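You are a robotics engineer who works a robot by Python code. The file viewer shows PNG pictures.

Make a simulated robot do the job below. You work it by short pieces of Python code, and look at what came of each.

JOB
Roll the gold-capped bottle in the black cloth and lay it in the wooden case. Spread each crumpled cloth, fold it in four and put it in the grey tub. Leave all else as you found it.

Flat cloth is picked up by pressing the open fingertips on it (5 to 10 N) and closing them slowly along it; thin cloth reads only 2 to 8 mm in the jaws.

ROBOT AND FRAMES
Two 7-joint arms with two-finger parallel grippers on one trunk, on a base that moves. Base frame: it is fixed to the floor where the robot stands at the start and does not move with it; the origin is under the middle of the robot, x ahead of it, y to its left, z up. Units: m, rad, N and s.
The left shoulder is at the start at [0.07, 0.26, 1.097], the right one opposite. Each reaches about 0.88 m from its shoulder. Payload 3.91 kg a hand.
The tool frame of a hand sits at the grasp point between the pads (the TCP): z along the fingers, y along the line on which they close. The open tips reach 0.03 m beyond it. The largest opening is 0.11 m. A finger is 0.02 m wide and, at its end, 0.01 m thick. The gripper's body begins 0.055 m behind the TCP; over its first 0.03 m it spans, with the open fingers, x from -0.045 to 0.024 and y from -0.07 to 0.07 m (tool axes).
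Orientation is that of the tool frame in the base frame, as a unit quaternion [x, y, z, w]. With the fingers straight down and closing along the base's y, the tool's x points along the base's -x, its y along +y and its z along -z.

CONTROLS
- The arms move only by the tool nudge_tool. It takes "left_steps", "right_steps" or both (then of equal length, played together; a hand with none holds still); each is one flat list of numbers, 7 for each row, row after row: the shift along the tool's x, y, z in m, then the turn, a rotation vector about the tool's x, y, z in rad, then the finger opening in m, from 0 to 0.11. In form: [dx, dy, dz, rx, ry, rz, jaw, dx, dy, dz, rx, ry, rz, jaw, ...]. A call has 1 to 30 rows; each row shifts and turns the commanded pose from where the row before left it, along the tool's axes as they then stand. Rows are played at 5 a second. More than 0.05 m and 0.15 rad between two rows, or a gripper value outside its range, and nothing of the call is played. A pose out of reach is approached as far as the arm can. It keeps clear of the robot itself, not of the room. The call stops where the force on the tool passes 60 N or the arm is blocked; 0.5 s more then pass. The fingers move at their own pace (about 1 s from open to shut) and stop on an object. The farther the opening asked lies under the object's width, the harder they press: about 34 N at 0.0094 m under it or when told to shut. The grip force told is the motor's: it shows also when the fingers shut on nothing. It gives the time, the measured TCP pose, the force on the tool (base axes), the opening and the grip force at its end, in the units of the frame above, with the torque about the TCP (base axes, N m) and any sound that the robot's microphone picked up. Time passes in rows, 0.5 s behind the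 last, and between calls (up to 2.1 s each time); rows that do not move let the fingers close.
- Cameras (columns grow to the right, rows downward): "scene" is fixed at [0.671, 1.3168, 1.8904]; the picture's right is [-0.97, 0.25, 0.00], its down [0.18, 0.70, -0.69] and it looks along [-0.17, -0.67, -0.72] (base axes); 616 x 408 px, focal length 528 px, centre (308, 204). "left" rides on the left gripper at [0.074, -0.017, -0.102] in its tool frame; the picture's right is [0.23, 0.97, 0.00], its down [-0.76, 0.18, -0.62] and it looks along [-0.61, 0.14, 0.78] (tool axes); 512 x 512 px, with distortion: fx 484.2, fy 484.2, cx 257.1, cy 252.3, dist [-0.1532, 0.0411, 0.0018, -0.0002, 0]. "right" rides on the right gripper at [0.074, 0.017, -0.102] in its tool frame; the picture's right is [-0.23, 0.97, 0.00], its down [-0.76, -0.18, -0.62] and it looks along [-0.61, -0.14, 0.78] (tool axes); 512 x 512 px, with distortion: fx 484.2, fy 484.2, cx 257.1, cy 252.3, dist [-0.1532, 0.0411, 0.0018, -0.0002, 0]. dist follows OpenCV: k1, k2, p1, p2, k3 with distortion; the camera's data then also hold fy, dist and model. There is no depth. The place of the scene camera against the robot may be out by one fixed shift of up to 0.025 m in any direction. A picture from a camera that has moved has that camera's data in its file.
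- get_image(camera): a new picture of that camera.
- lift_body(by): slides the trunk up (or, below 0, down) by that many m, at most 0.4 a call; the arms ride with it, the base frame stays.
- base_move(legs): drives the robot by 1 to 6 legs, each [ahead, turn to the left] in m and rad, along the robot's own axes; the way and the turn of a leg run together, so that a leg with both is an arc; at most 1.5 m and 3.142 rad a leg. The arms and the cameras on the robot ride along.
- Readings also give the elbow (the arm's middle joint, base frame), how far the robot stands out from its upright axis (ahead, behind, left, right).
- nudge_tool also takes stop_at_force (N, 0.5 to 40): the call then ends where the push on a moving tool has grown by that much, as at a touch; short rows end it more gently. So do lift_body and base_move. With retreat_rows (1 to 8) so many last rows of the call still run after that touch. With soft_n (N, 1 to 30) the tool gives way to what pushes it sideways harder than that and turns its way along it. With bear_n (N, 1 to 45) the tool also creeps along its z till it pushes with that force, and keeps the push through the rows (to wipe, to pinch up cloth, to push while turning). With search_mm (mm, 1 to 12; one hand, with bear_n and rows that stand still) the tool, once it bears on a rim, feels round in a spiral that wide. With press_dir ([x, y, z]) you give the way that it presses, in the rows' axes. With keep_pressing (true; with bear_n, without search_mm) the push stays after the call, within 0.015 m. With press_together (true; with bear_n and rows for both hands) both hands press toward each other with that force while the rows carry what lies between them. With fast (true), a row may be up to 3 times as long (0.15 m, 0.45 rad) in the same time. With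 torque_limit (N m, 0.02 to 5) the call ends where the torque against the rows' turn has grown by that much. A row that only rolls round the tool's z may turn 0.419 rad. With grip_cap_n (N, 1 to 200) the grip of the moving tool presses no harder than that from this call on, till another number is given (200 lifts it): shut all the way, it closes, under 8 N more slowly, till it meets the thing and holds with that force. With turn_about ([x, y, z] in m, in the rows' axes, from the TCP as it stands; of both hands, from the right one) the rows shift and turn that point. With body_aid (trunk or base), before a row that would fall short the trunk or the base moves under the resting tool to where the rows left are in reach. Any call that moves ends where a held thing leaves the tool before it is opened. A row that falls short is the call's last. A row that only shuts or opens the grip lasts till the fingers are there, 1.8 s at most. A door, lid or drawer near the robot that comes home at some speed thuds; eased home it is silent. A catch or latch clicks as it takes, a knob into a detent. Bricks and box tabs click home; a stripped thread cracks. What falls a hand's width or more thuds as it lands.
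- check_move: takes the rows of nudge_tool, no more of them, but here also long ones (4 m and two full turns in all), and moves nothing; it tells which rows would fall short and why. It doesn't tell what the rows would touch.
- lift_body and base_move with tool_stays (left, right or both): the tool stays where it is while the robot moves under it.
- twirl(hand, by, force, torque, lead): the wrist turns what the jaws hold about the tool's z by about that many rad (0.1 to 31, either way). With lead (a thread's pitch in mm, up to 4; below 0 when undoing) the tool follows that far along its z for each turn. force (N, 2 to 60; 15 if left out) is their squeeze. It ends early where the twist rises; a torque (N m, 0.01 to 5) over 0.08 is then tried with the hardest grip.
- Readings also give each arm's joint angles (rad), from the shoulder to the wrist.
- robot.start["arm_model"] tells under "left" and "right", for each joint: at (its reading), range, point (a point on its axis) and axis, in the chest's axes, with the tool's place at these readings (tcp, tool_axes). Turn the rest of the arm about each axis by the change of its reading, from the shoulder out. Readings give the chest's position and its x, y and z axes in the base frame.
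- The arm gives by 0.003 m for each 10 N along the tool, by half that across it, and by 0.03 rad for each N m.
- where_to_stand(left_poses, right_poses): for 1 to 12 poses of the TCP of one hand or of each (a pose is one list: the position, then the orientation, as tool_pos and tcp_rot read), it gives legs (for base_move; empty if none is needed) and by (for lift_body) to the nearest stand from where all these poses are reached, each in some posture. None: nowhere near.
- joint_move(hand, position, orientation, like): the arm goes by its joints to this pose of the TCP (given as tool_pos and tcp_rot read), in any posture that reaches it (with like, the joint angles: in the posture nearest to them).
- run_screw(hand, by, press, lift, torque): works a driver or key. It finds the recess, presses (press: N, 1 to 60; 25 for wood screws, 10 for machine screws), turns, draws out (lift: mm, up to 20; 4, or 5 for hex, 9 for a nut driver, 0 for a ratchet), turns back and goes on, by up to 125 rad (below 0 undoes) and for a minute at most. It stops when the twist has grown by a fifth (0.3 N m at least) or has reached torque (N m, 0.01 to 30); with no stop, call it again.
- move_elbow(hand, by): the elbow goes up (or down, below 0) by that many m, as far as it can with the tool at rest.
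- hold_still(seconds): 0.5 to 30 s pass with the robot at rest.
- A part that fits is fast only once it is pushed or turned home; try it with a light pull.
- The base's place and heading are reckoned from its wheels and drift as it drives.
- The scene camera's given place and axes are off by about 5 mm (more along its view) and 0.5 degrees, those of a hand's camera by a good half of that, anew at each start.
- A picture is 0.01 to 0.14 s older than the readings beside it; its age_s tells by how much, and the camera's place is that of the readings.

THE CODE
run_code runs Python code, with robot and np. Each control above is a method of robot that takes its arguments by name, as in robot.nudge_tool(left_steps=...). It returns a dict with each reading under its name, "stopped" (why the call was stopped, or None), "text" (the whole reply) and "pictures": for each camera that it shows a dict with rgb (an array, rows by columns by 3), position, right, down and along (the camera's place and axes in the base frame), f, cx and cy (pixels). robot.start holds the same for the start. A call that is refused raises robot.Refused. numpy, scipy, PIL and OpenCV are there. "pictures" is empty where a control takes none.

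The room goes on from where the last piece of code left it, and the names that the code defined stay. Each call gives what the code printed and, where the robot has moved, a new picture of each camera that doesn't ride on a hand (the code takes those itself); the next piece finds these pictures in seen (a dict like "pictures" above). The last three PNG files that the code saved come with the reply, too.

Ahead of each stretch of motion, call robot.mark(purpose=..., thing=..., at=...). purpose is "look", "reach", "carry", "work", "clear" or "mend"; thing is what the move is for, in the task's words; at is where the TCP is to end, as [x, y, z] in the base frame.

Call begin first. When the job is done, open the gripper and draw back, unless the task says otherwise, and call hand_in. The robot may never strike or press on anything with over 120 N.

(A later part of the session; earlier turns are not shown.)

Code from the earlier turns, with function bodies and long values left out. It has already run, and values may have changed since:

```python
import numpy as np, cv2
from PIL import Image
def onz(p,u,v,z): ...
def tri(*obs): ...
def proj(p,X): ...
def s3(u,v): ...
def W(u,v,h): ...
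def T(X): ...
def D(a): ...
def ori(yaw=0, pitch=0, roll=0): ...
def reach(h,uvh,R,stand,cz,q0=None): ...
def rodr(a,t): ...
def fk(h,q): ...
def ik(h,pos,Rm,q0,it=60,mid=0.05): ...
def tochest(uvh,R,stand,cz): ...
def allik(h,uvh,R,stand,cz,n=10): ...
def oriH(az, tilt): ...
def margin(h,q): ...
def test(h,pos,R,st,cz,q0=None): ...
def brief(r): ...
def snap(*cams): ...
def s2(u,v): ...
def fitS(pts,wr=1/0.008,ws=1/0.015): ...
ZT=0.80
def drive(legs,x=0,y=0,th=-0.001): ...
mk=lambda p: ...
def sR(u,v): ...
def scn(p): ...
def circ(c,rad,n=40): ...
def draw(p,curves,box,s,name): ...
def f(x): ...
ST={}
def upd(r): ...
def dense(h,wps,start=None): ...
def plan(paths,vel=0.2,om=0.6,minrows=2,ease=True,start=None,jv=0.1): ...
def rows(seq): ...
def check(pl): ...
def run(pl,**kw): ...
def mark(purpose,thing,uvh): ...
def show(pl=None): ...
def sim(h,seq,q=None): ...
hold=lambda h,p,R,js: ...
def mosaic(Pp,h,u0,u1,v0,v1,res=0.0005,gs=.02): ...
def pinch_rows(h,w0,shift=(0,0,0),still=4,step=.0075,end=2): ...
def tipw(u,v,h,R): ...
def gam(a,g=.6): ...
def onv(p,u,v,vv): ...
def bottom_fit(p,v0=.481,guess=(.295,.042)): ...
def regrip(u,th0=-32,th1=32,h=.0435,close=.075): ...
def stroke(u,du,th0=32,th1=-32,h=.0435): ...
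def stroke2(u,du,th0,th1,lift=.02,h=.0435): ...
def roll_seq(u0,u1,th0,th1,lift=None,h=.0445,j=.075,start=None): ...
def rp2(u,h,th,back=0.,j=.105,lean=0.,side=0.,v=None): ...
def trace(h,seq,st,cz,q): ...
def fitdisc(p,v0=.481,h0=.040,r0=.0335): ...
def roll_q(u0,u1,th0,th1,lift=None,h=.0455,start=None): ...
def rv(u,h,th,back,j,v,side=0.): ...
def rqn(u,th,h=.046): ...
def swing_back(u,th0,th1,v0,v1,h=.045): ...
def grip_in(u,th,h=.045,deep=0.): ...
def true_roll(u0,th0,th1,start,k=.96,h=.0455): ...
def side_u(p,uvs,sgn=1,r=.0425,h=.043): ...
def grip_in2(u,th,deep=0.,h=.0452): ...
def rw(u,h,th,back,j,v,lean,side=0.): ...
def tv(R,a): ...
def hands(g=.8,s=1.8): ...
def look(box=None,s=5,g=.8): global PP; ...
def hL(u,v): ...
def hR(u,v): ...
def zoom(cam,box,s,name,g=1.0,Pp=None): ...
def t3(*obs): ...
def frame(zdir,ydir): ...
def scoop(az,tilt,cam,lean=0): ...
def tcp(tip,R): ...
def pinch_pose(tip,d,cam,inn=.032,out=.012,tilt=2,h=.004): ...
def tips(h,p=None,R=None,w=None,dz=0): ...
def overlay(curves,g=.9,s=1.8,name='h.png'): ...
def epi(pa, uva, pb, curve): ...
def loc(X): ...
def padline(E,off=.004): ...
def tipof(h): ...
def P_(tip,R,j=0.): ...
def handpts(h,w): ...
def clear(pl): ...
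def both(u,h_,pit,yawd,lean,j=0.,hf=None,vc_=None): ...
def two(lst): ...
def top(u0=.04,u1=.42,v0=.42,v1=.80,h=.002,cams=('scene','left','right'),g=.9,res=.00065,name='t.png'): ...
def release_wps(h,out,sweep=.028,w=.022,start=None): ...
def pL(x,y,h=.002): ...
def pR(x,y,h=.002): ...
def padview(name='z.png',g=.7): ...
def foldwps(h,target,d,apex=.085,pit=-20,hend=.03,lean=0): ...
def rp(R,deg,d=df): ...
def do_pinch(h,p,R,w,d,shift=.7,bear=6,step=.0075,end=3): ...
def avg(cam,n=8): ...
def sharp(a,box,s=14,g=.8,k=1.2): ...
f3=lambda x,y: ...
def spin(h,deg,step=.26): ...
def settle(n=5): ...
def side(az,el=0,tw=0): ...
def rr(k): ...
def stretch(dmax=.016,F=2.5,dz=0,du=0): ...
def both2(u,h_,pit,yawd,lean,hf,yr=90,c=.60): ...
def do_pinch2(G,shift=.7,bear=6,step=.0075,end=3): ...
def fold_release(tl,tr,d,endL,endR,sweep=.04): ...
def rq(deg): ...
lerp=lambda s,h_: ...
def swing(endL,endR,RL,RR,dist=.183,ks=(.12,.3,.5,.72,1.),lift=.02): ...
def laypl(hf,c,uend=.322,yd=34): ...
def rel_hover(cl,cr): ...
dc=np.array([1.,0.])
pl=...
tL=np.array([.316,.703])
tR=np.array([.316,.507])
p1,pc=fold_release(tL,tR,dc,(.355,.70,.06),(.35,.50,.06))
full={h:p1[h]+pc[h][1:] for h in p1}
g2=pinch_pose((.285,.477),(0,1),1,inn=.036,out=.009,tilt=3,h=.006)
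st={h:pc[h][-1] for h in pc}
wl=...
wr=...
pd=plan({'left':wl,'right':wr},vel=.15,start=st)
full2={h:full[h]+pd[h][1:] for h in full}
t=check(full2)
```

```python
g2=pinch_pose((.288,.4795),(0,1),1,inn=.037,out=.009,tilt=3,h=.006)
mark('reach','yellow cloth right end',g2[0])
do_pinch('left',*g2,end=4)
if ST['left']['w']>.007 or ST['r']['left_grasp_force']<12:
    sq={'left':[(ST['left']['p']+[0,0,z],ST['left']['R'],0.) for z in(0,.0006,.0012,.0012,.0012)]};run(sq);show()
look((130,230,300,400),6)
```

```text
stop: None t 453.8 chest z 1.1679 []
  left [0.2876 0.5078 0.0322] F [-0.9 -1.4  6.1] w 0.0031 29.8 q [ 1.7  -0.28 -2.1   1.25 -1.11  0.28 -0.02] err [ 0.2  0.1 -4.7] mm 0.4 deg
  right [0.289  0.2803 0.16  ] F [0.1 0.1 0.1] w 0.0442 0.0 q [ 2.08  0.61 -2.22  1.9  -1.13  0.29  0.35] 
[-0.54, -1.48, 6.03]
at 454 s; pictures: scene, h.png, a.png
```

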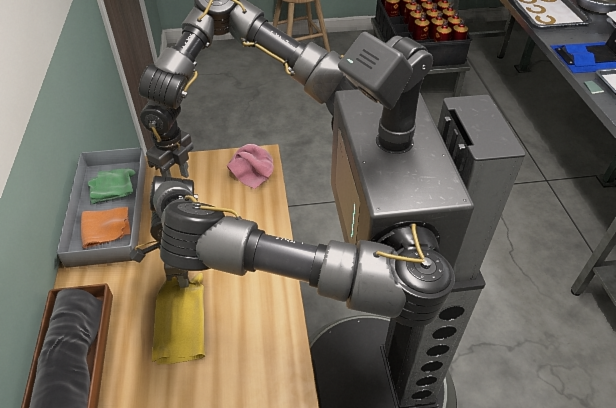

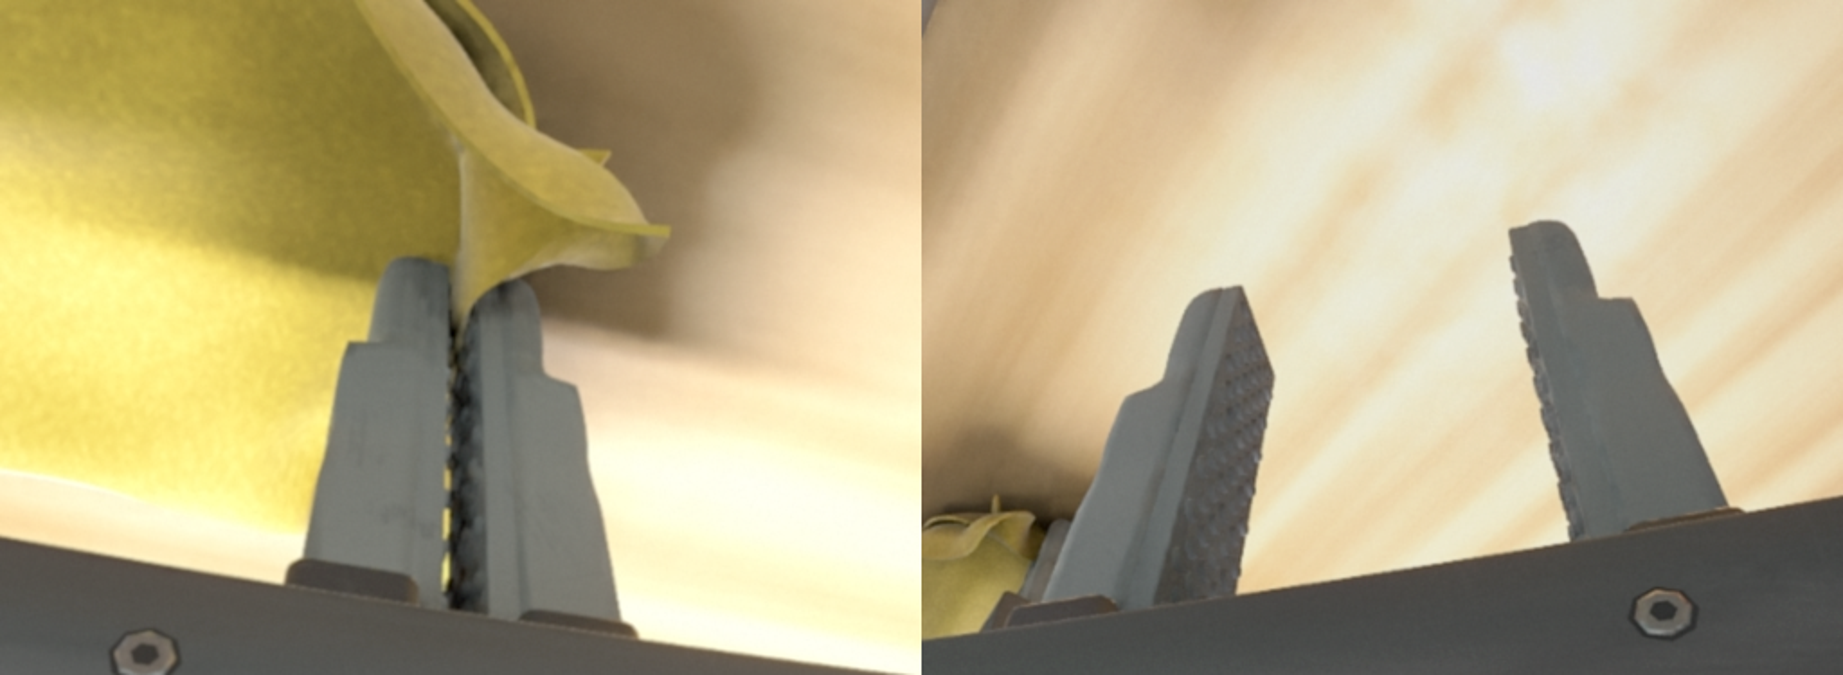

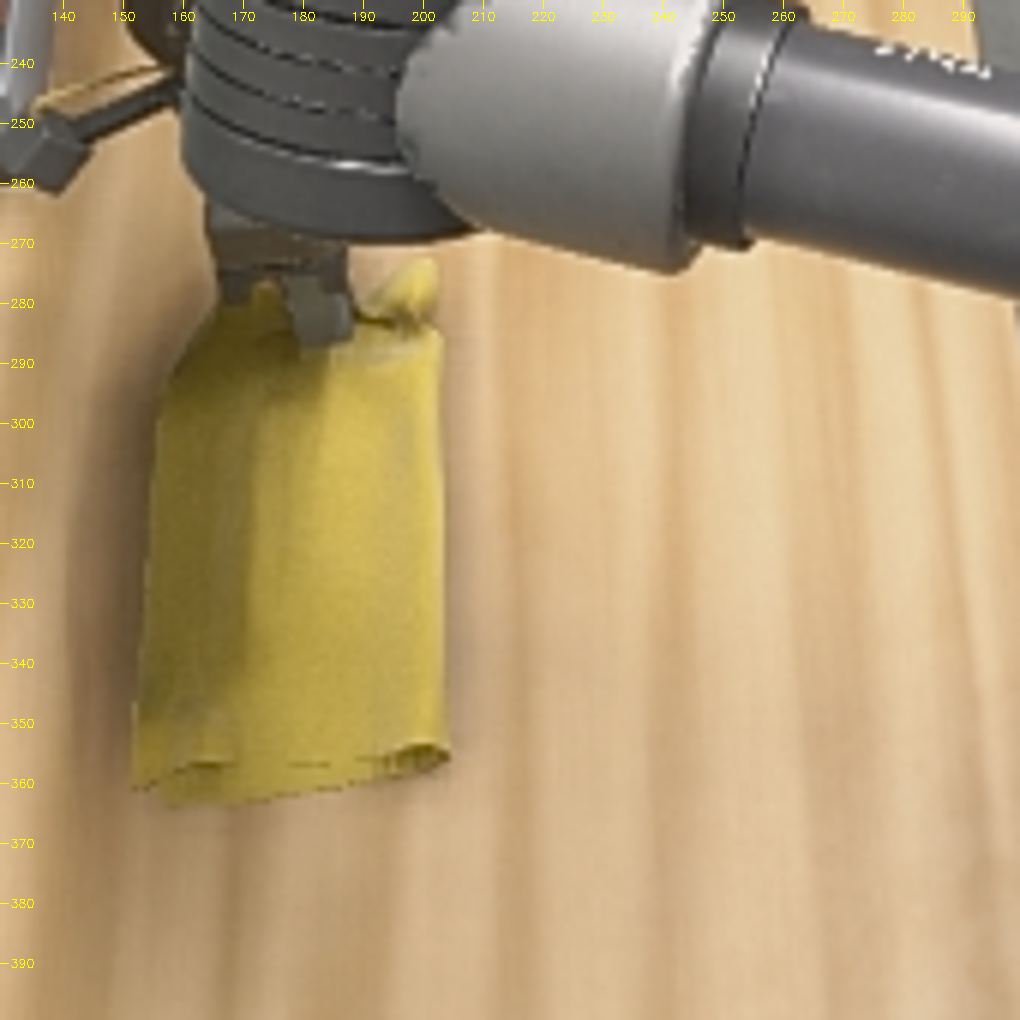

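```python
tg=tipof('left');Rg=ST['left']['R']
pl=plan({'left':[P_(tg+[0,-.004,.035],Rg,0)]},vel=.08)
mark('work','yellow cloth (second fold)',(.29,.69,.05));run(pl);show(pl);look((130,230,300,400),6)
b=avg('right',3);Image.fromarray(sharp(b['rgb'],(0,230,130,360),7,.9,.8)).save('b.png')
```

```text
stop: None t 455.0 chest z 1.1679 []
  left [0.2877 0.5045 0.0645] F [ 0.2 -0.1 -0.2] w 0.003 28.6 q [ 1.75 -0.28 -2.06  1.27 -1.15  0.32 -0.01] err [ 0.2  0.7 -2.7] mm 0.2 deg
  right [0.2895 0.2804 0.1599] F [ 0.3 -0.2  0.2] w 0.0442 0.1 q [ 2.09  0.61 -2.22  1.9  -1.13  0.29  0.35]
at 455 s; pictures: scene, h.png, a.png, b.png
```

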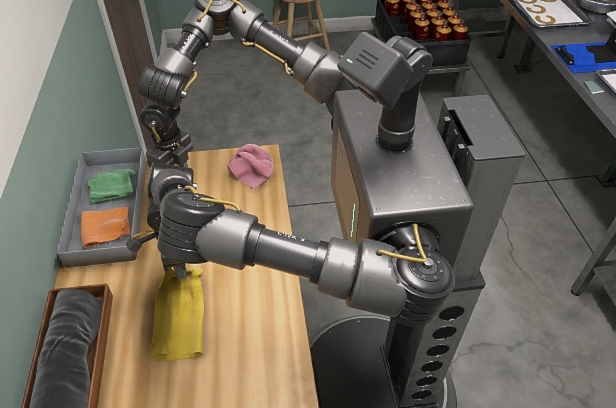

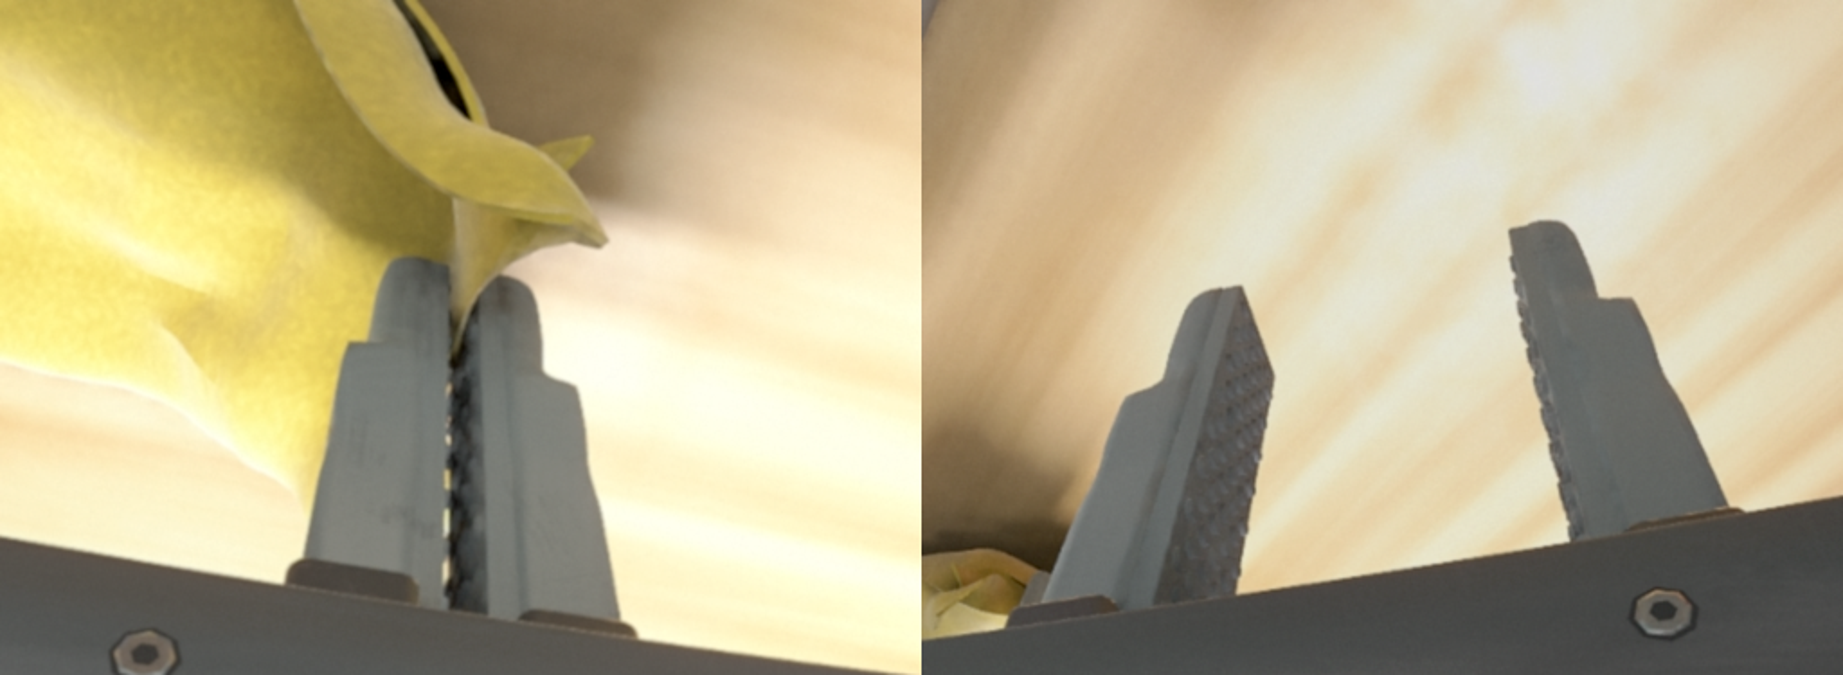

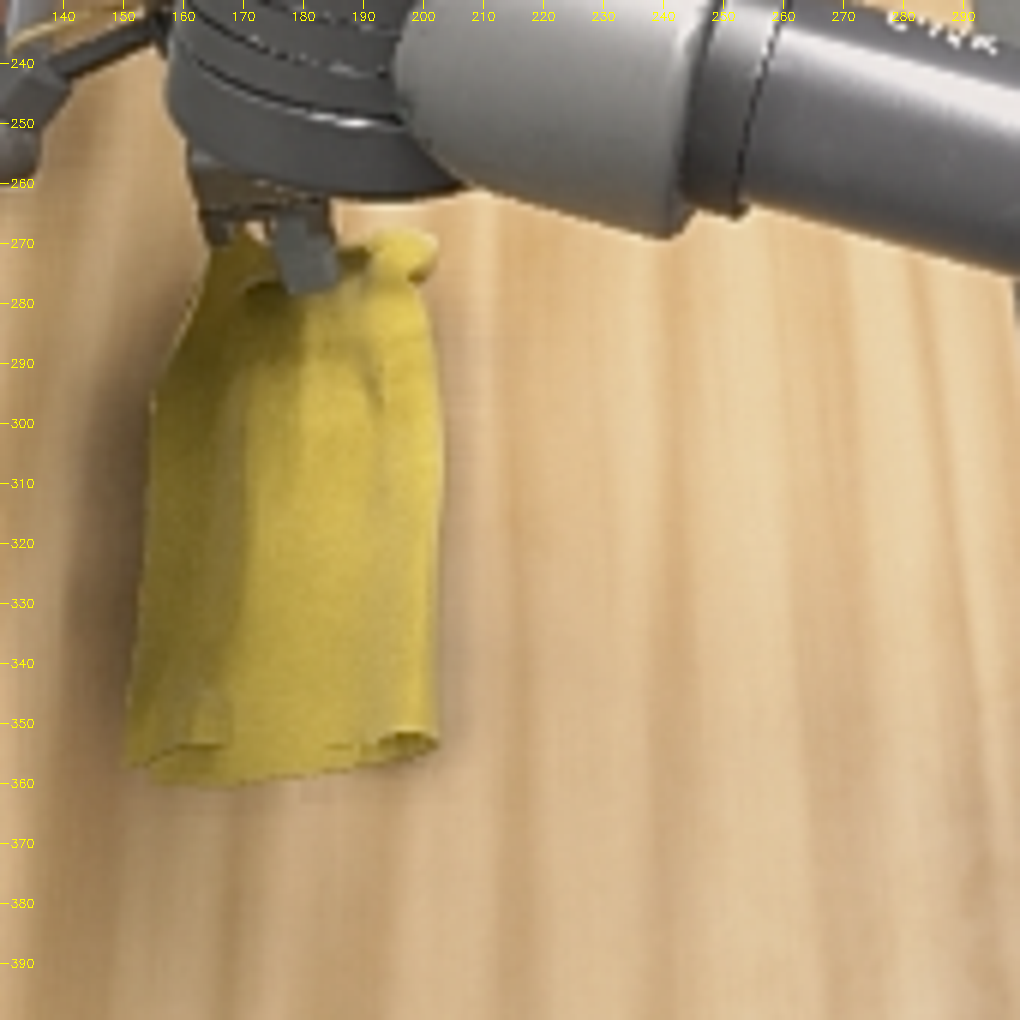

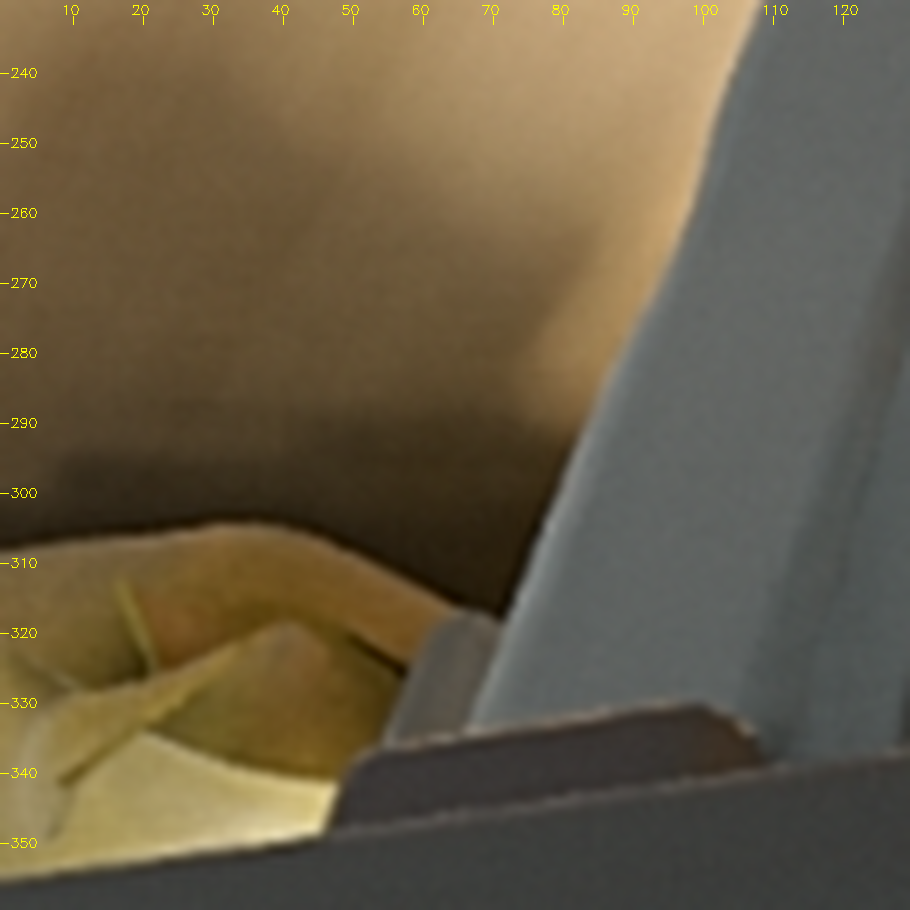

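```python
s_=avg('scene',8);PP['scene']=s_
for p in [(154.5,360),(168,360.3),(185,358),(199,356),(202.5,353.5),(150.5,357.5),(165,353.5),(186,353.5)]: print(p,T(onz(s_,*p,ZT+.003)).round(4))
q=dict(s_);q['rgb']=np.clip(s_['rgb'],0,255).astype(np.uint8);PP['scene']=q;top(.18,.40,.45,.76,cams=('scene',),res=.0003)
```

```text
(154.5, 360) [0.3451 0.707  0.003 ]
(168, 360.3) [0.3157 0.7117 0.003 ]
(185, 358) [0.2788 0.7112 0.003 ]
(199, 356) [0.2482 0.7105 0.003 ]
(202.5, 353.5) [0.2405 0.7055 0.003 ]
(150.5, 357.5) [0.3542 0.6997 0.003 ]
(165, 353.5) [0.3229 0.6943 0.003 ]
(186, 353.5) [0.2768 0.7006 0.003 ]
at 455 s; pictures: t.png
```

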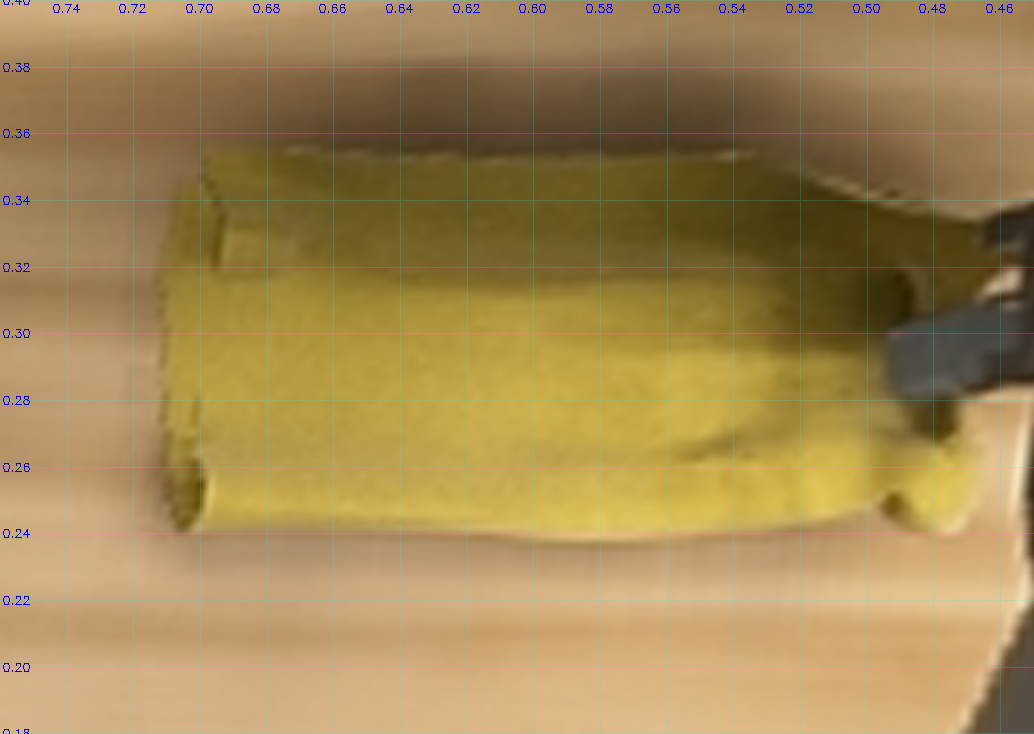

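```python
RL=lambda r: ori(-180,0,r)
wl=[P_((.2885,.498,.052),RL(0),0),P_((.29,.525,.08),RL(-10),0),P_((.292,.58,.09),RL(-28),0),P_((.2935,.63,.068),RL(-46),0),P_((.294,.655,.036),RL(-55),0)]
pl=plan({'left':wl},vel=.1);t=check(pl);print(len(pl['left']),t[:300],clear(pl))
if 'short' not in t:
    run(pl);show(pl);look((130,230,300,400),6);top(.18,.40,.50,.78,h=.004,res=.00046)
```

```text
14 every row is in reach {'left': {'table': (0.027, 13)}}
stop: None t 458.1 chest z 1.1696 []
  left [0.2942 0.6795 0.0537] F [ 0.4  0.1 -0.3] w 0.0029 29.1 q [ 1.37  0.74 -1.82  1.74 -0.4   0.33 -0.53] err [ 0.2 -0.1  0.5] mm 0.2 deg
  right [0.2895 0.2805 0.1599] F [ 0.4 -0.4  0.2] w 0.0442 0.1 q [ 2.08  0.61 -2.22  1.9  -1.13  0.29  0.35]
at 458 s; pictures: scene, h.png, a.png, t.png
```

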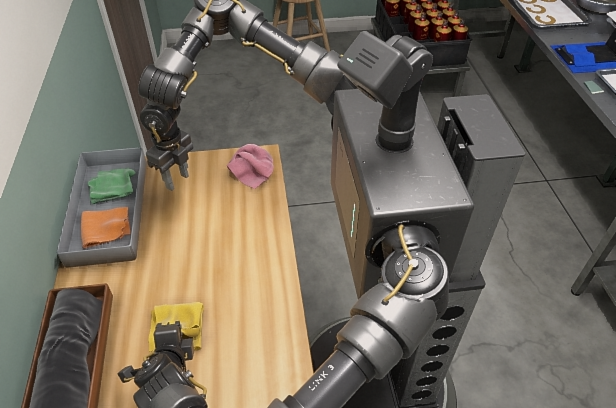

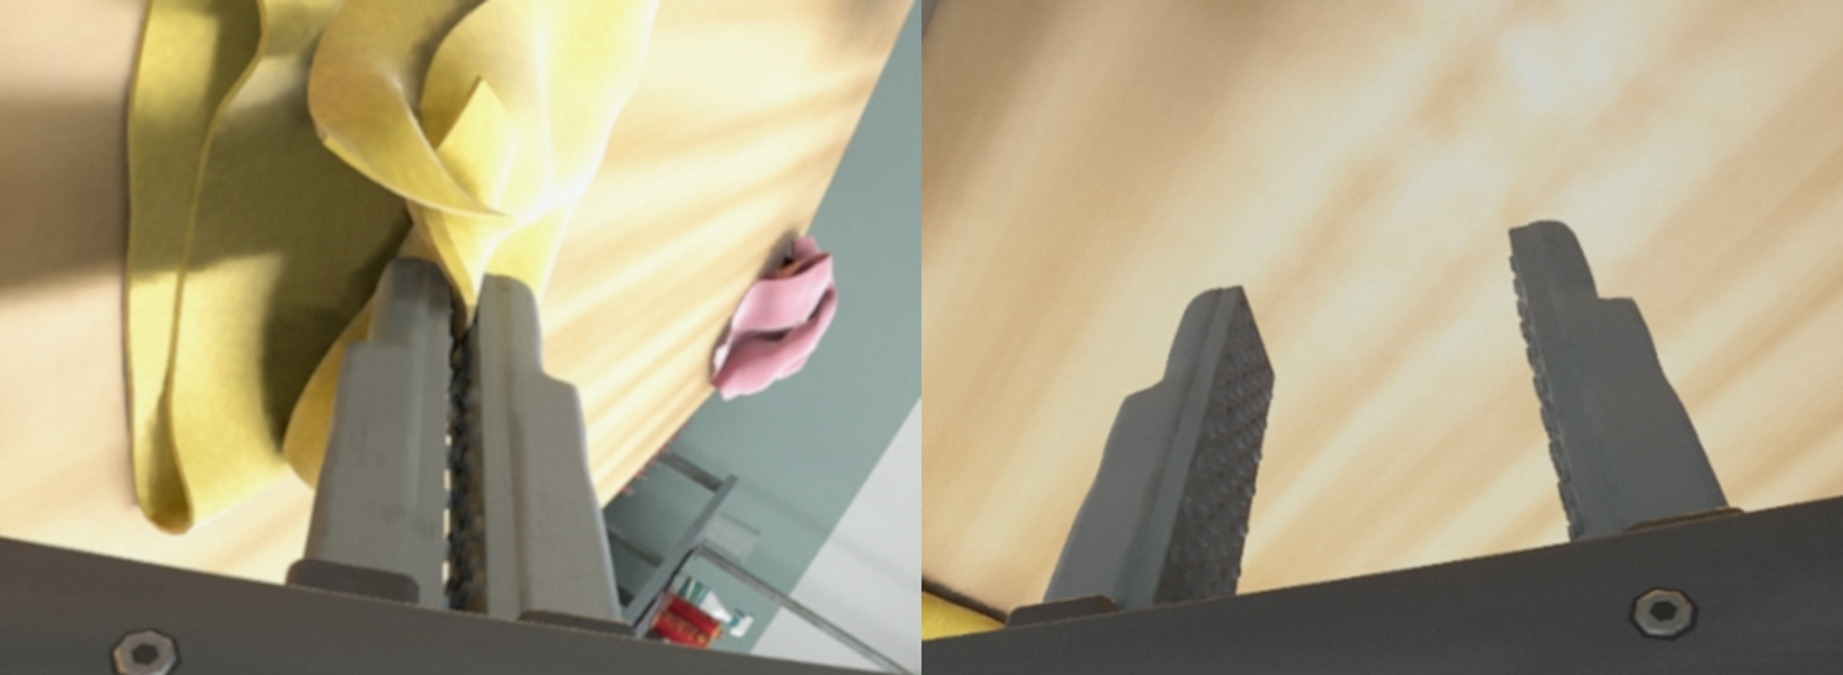

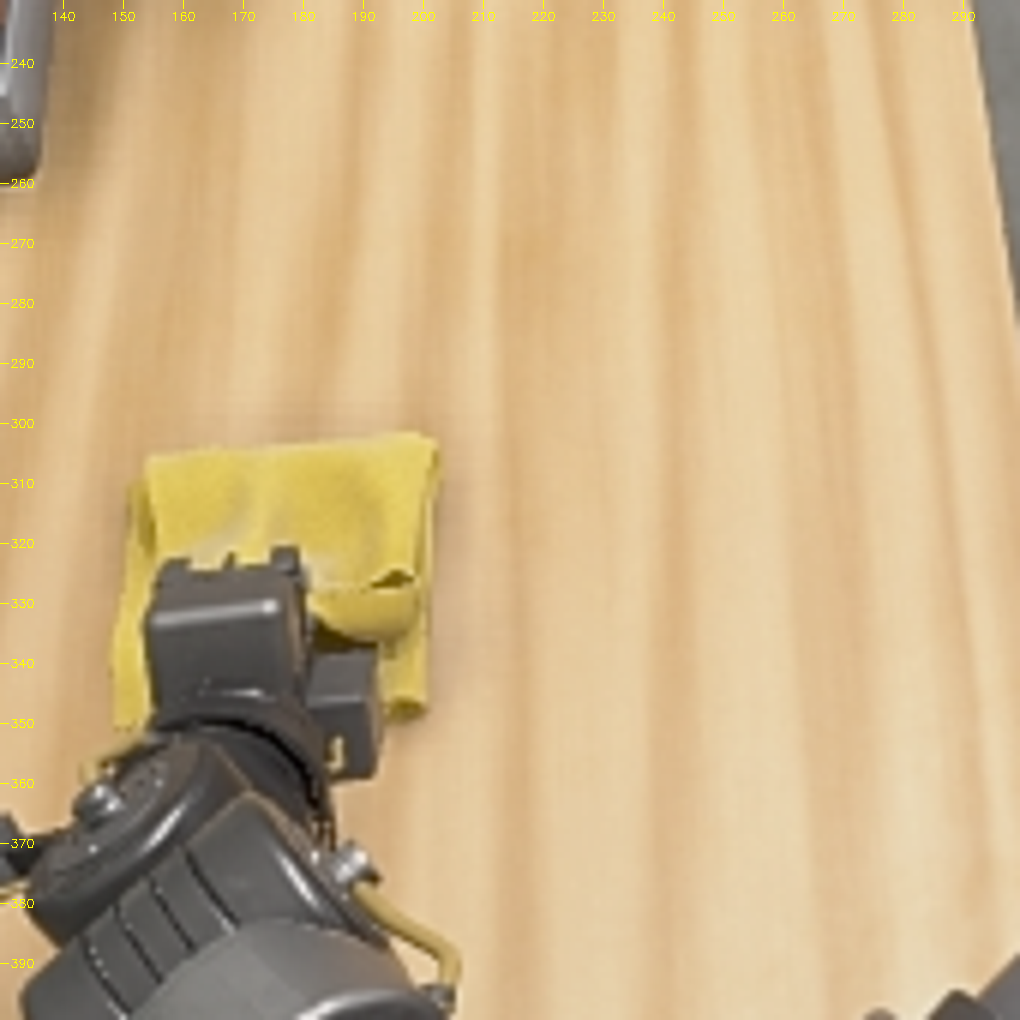

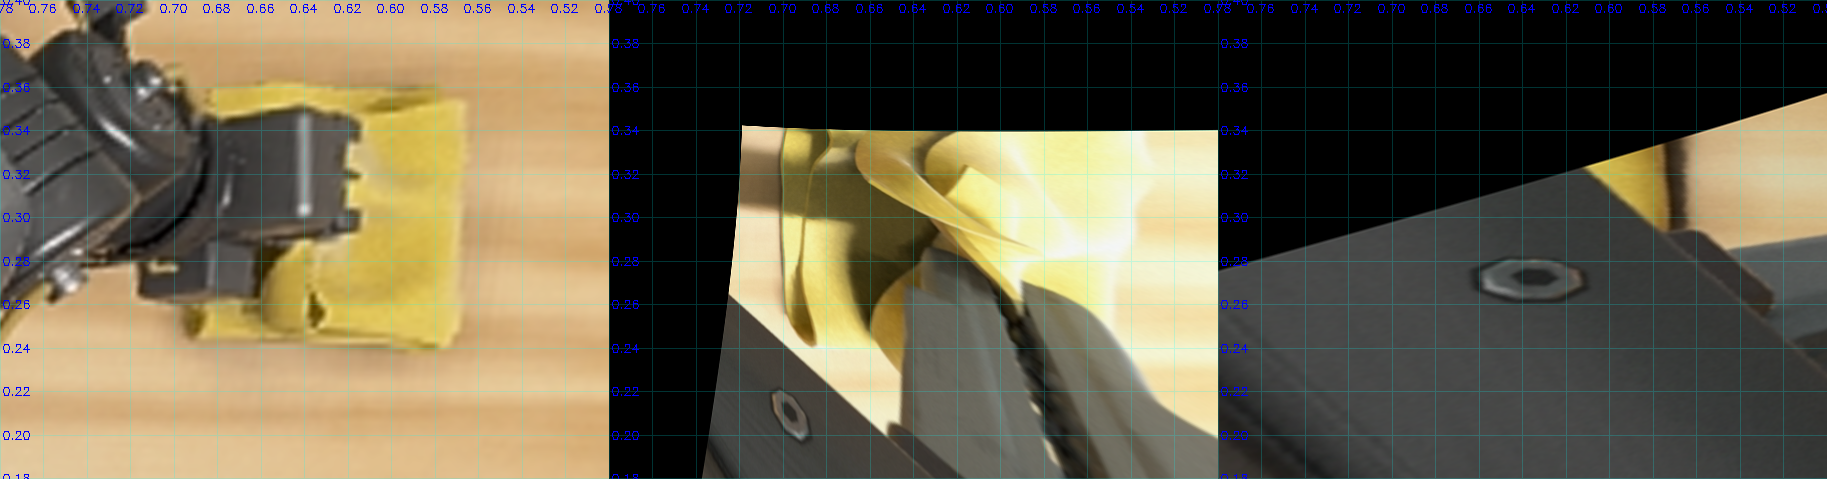

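```python
ut,vt=.296,.672
pa=plan({'left':[P_((ut,vt,.023),RL(-55),0)]},vel=.05)
pb=plan({'left':[P_((ut,vt+.004,.023),RL(-52),.02)]},vel=.02,minrows=4,ease=False,start={'left':pa['left'][-1]})
pc=plan({'left':[P_((ut,vt+.014,.0185),RL(-34),.02),P_((ut,vt+.032,.016),RL(-24),.02),P_((ut,vt+.055,.018),RL(-22),.02),P_((ut-.005,vt+.085,.05),RL(-25),.025)]},vel=.06,start={'left':pb['left'][-1]})
pd=plan({'left':[(np.array([.27,.83,.14]),ori(-160,0,-35),.03),(np.array([.25,.88,.19]),ori(-130,0,-45),.03)]},vel=.15,start={'left':pc['left'][-1]})
full={'left':pa['left']+pb['left'][1:]+pc['left'][1:]+pd['left'][1:]};t=check(full);print(len(full['left']),t[:300],clear(full))
if 'short' not in t:
    run(full);show(full);look((130,270,240,380),9);top(.18,.40,.50,.78,h=.006,res=.00046)
```

```text
29 every row is in reach {'left': {'table': (0.014, 4)}}
stop: None t 464.1 chest z 1.1659 []
  left [0.25   0.88   0.1907] F [ 0.3 -0.3 -0.4] w 0.0299 0.1 q [ 1.82  1.18 -1.83  1.9  -0.91  0.63  0.24] err [ 0.  -0.   0.7] mm 0.1 deg
  right [0.2892 0.2809 0.1601] F [0.  0.  0.3] w 0.0442 0.1 q [ 2.09  0.61 -2.22  1.9  -1.13  0.3   0.35]
at 464 s; pictures: scene, h.png, a.png, t.png
```

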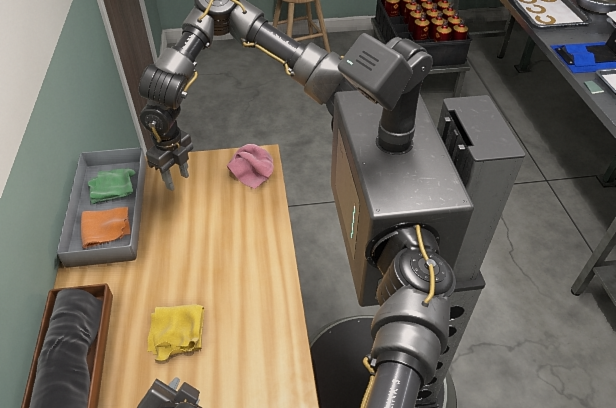

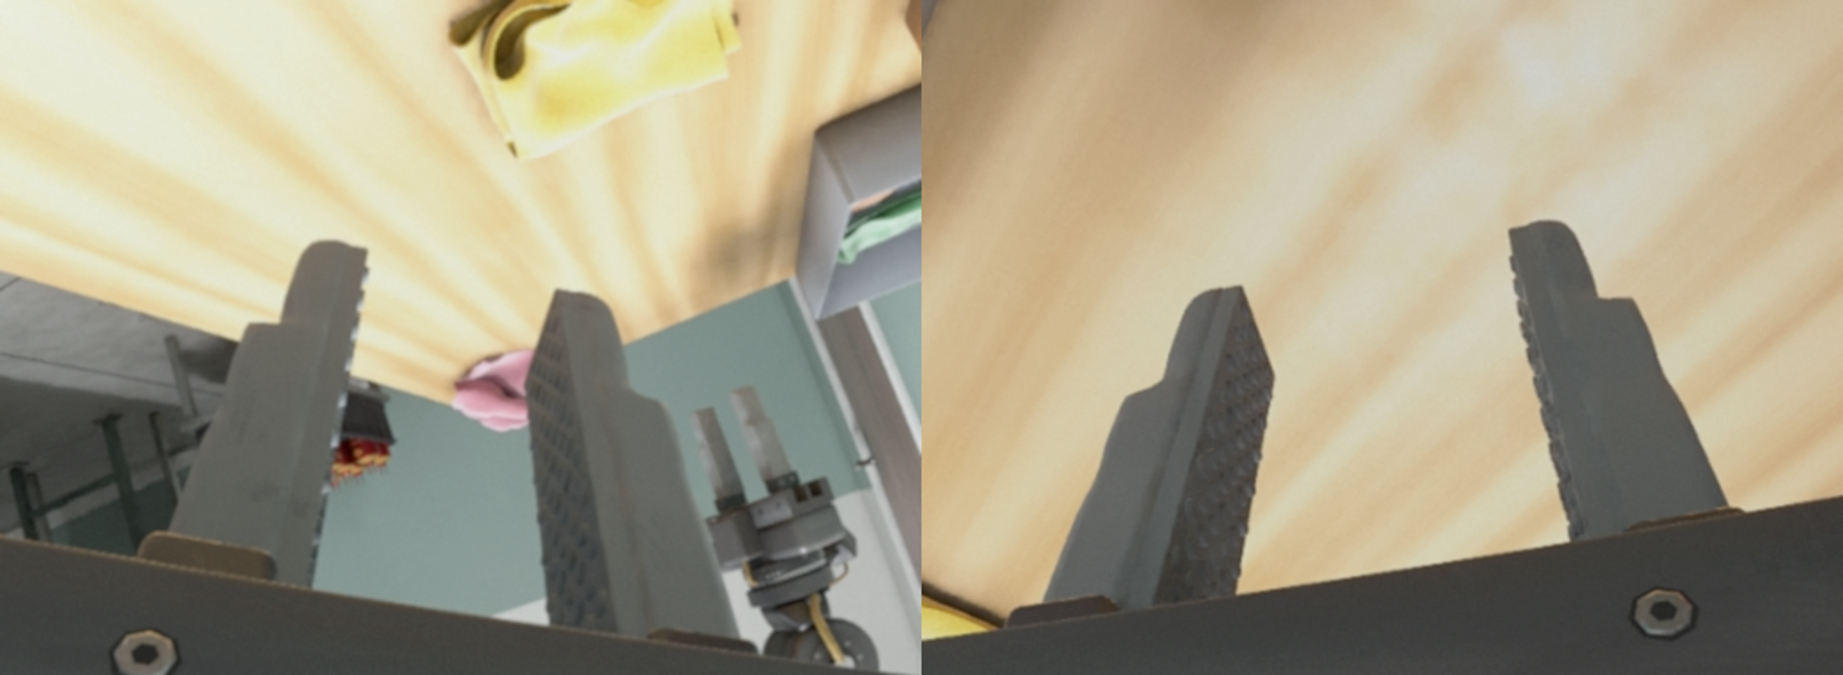

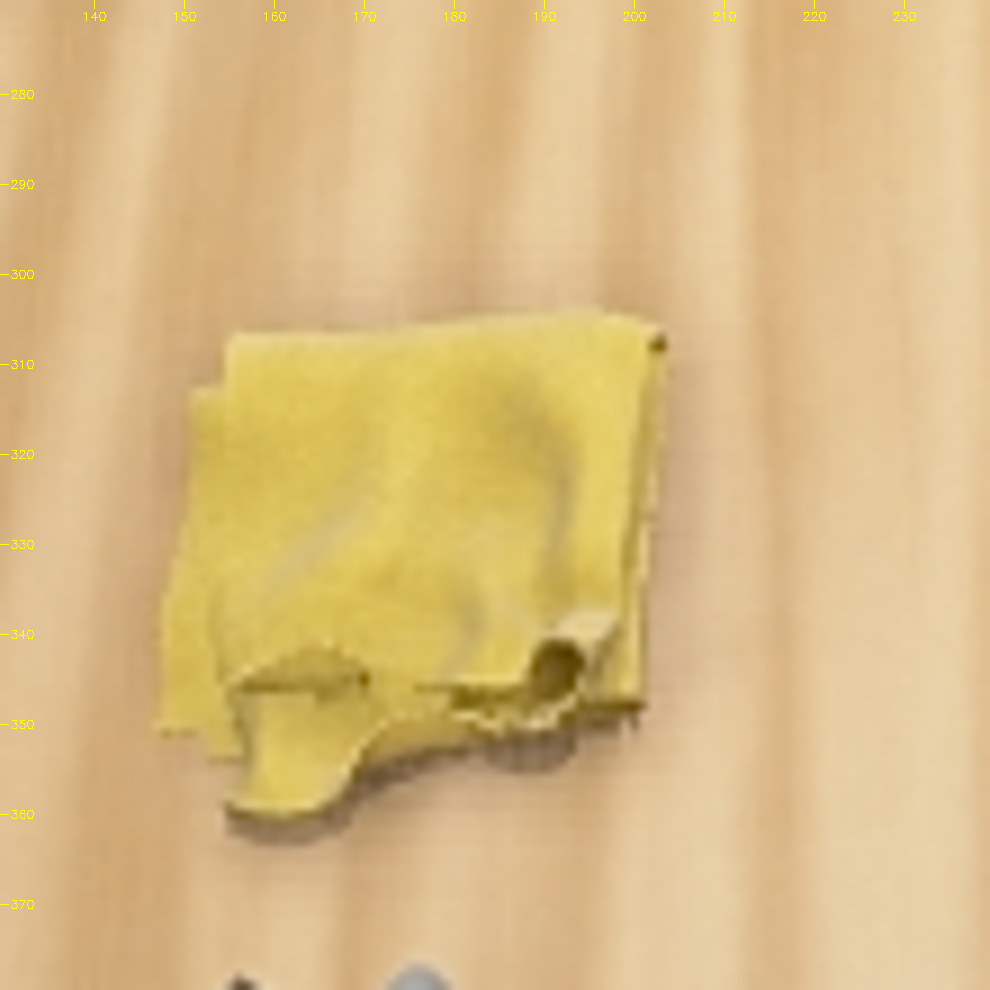

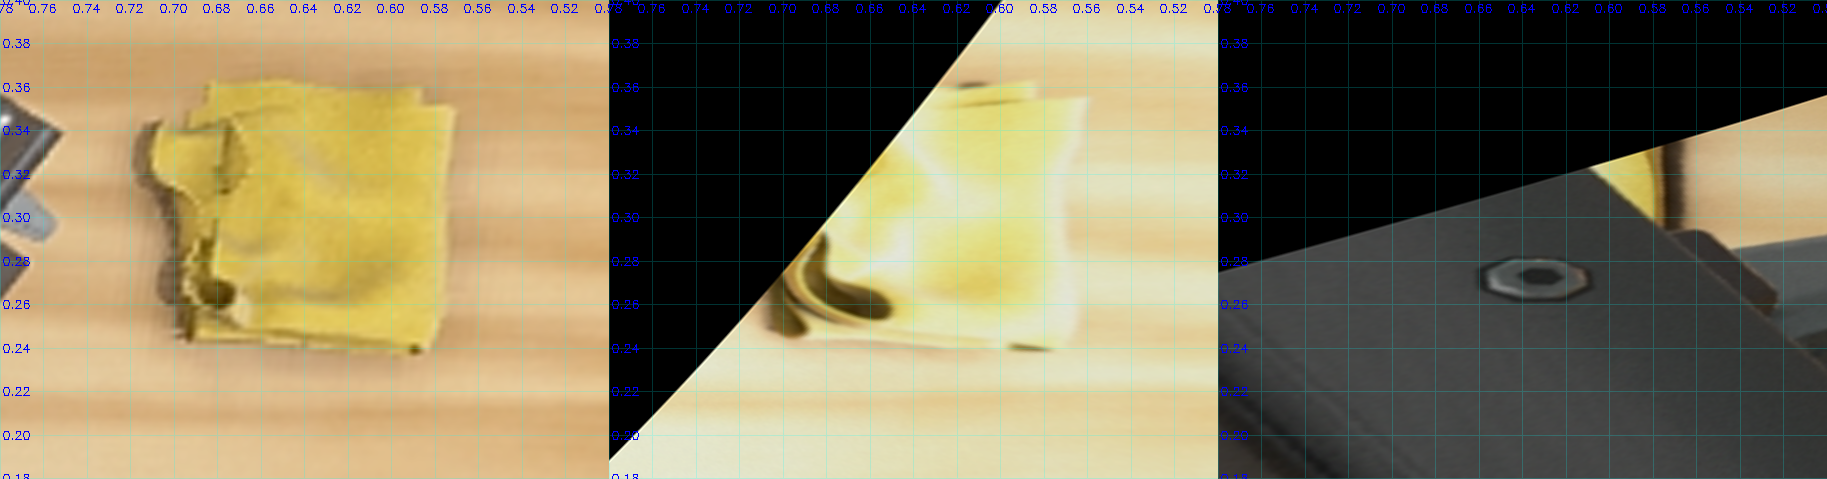

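```python
g3=pinch_pose((.241,.632),(1,0),1,inn=.046,out=.009,tilt=5,h=.008)
pl=plan({'right':[(np.array([.275,.45,.15]),ori(112,2,2),.05),(g3[0]+[0,0,.065],g3[1],g3[2])]},vel=.18);t=check(pl);print(len(pl['right']),t[:300],clear(pl))
if 'short' not in t:
    mark('reach','folded yellow cloth',g3[0]);run(pl);show(pl);look((130,270,240,380),9);top(.18,.40,.50,.78,h=.006,res=.00046)
    overlay(tips('right',g3[0],g3[1],g3[2]),g=1.2)
```

```text
12 every row is in reach {'right': {}}
stop: None t 466.7 chest z 1.1684 []
  left [0.2506 0.8798 0.1905] F [ 0.3 -0.2 -0.2] w 0.0299 0.1 q [ 1.81  1.18 -1.83  1.9  -0.9   0.63  0.23] 
  right [0.2554 0.6316 0.1028] F [ 0.6 -0.3  0.4] w 0.0532 0.0 q [ 1.83 -0.2  -1.95  1.56 -1.16  0.17  1.75] err [-1.5 -0.4 -0.1] mm 0.6 deg
at 467 s; pictures: scene, a.png, t.png, h.png
```

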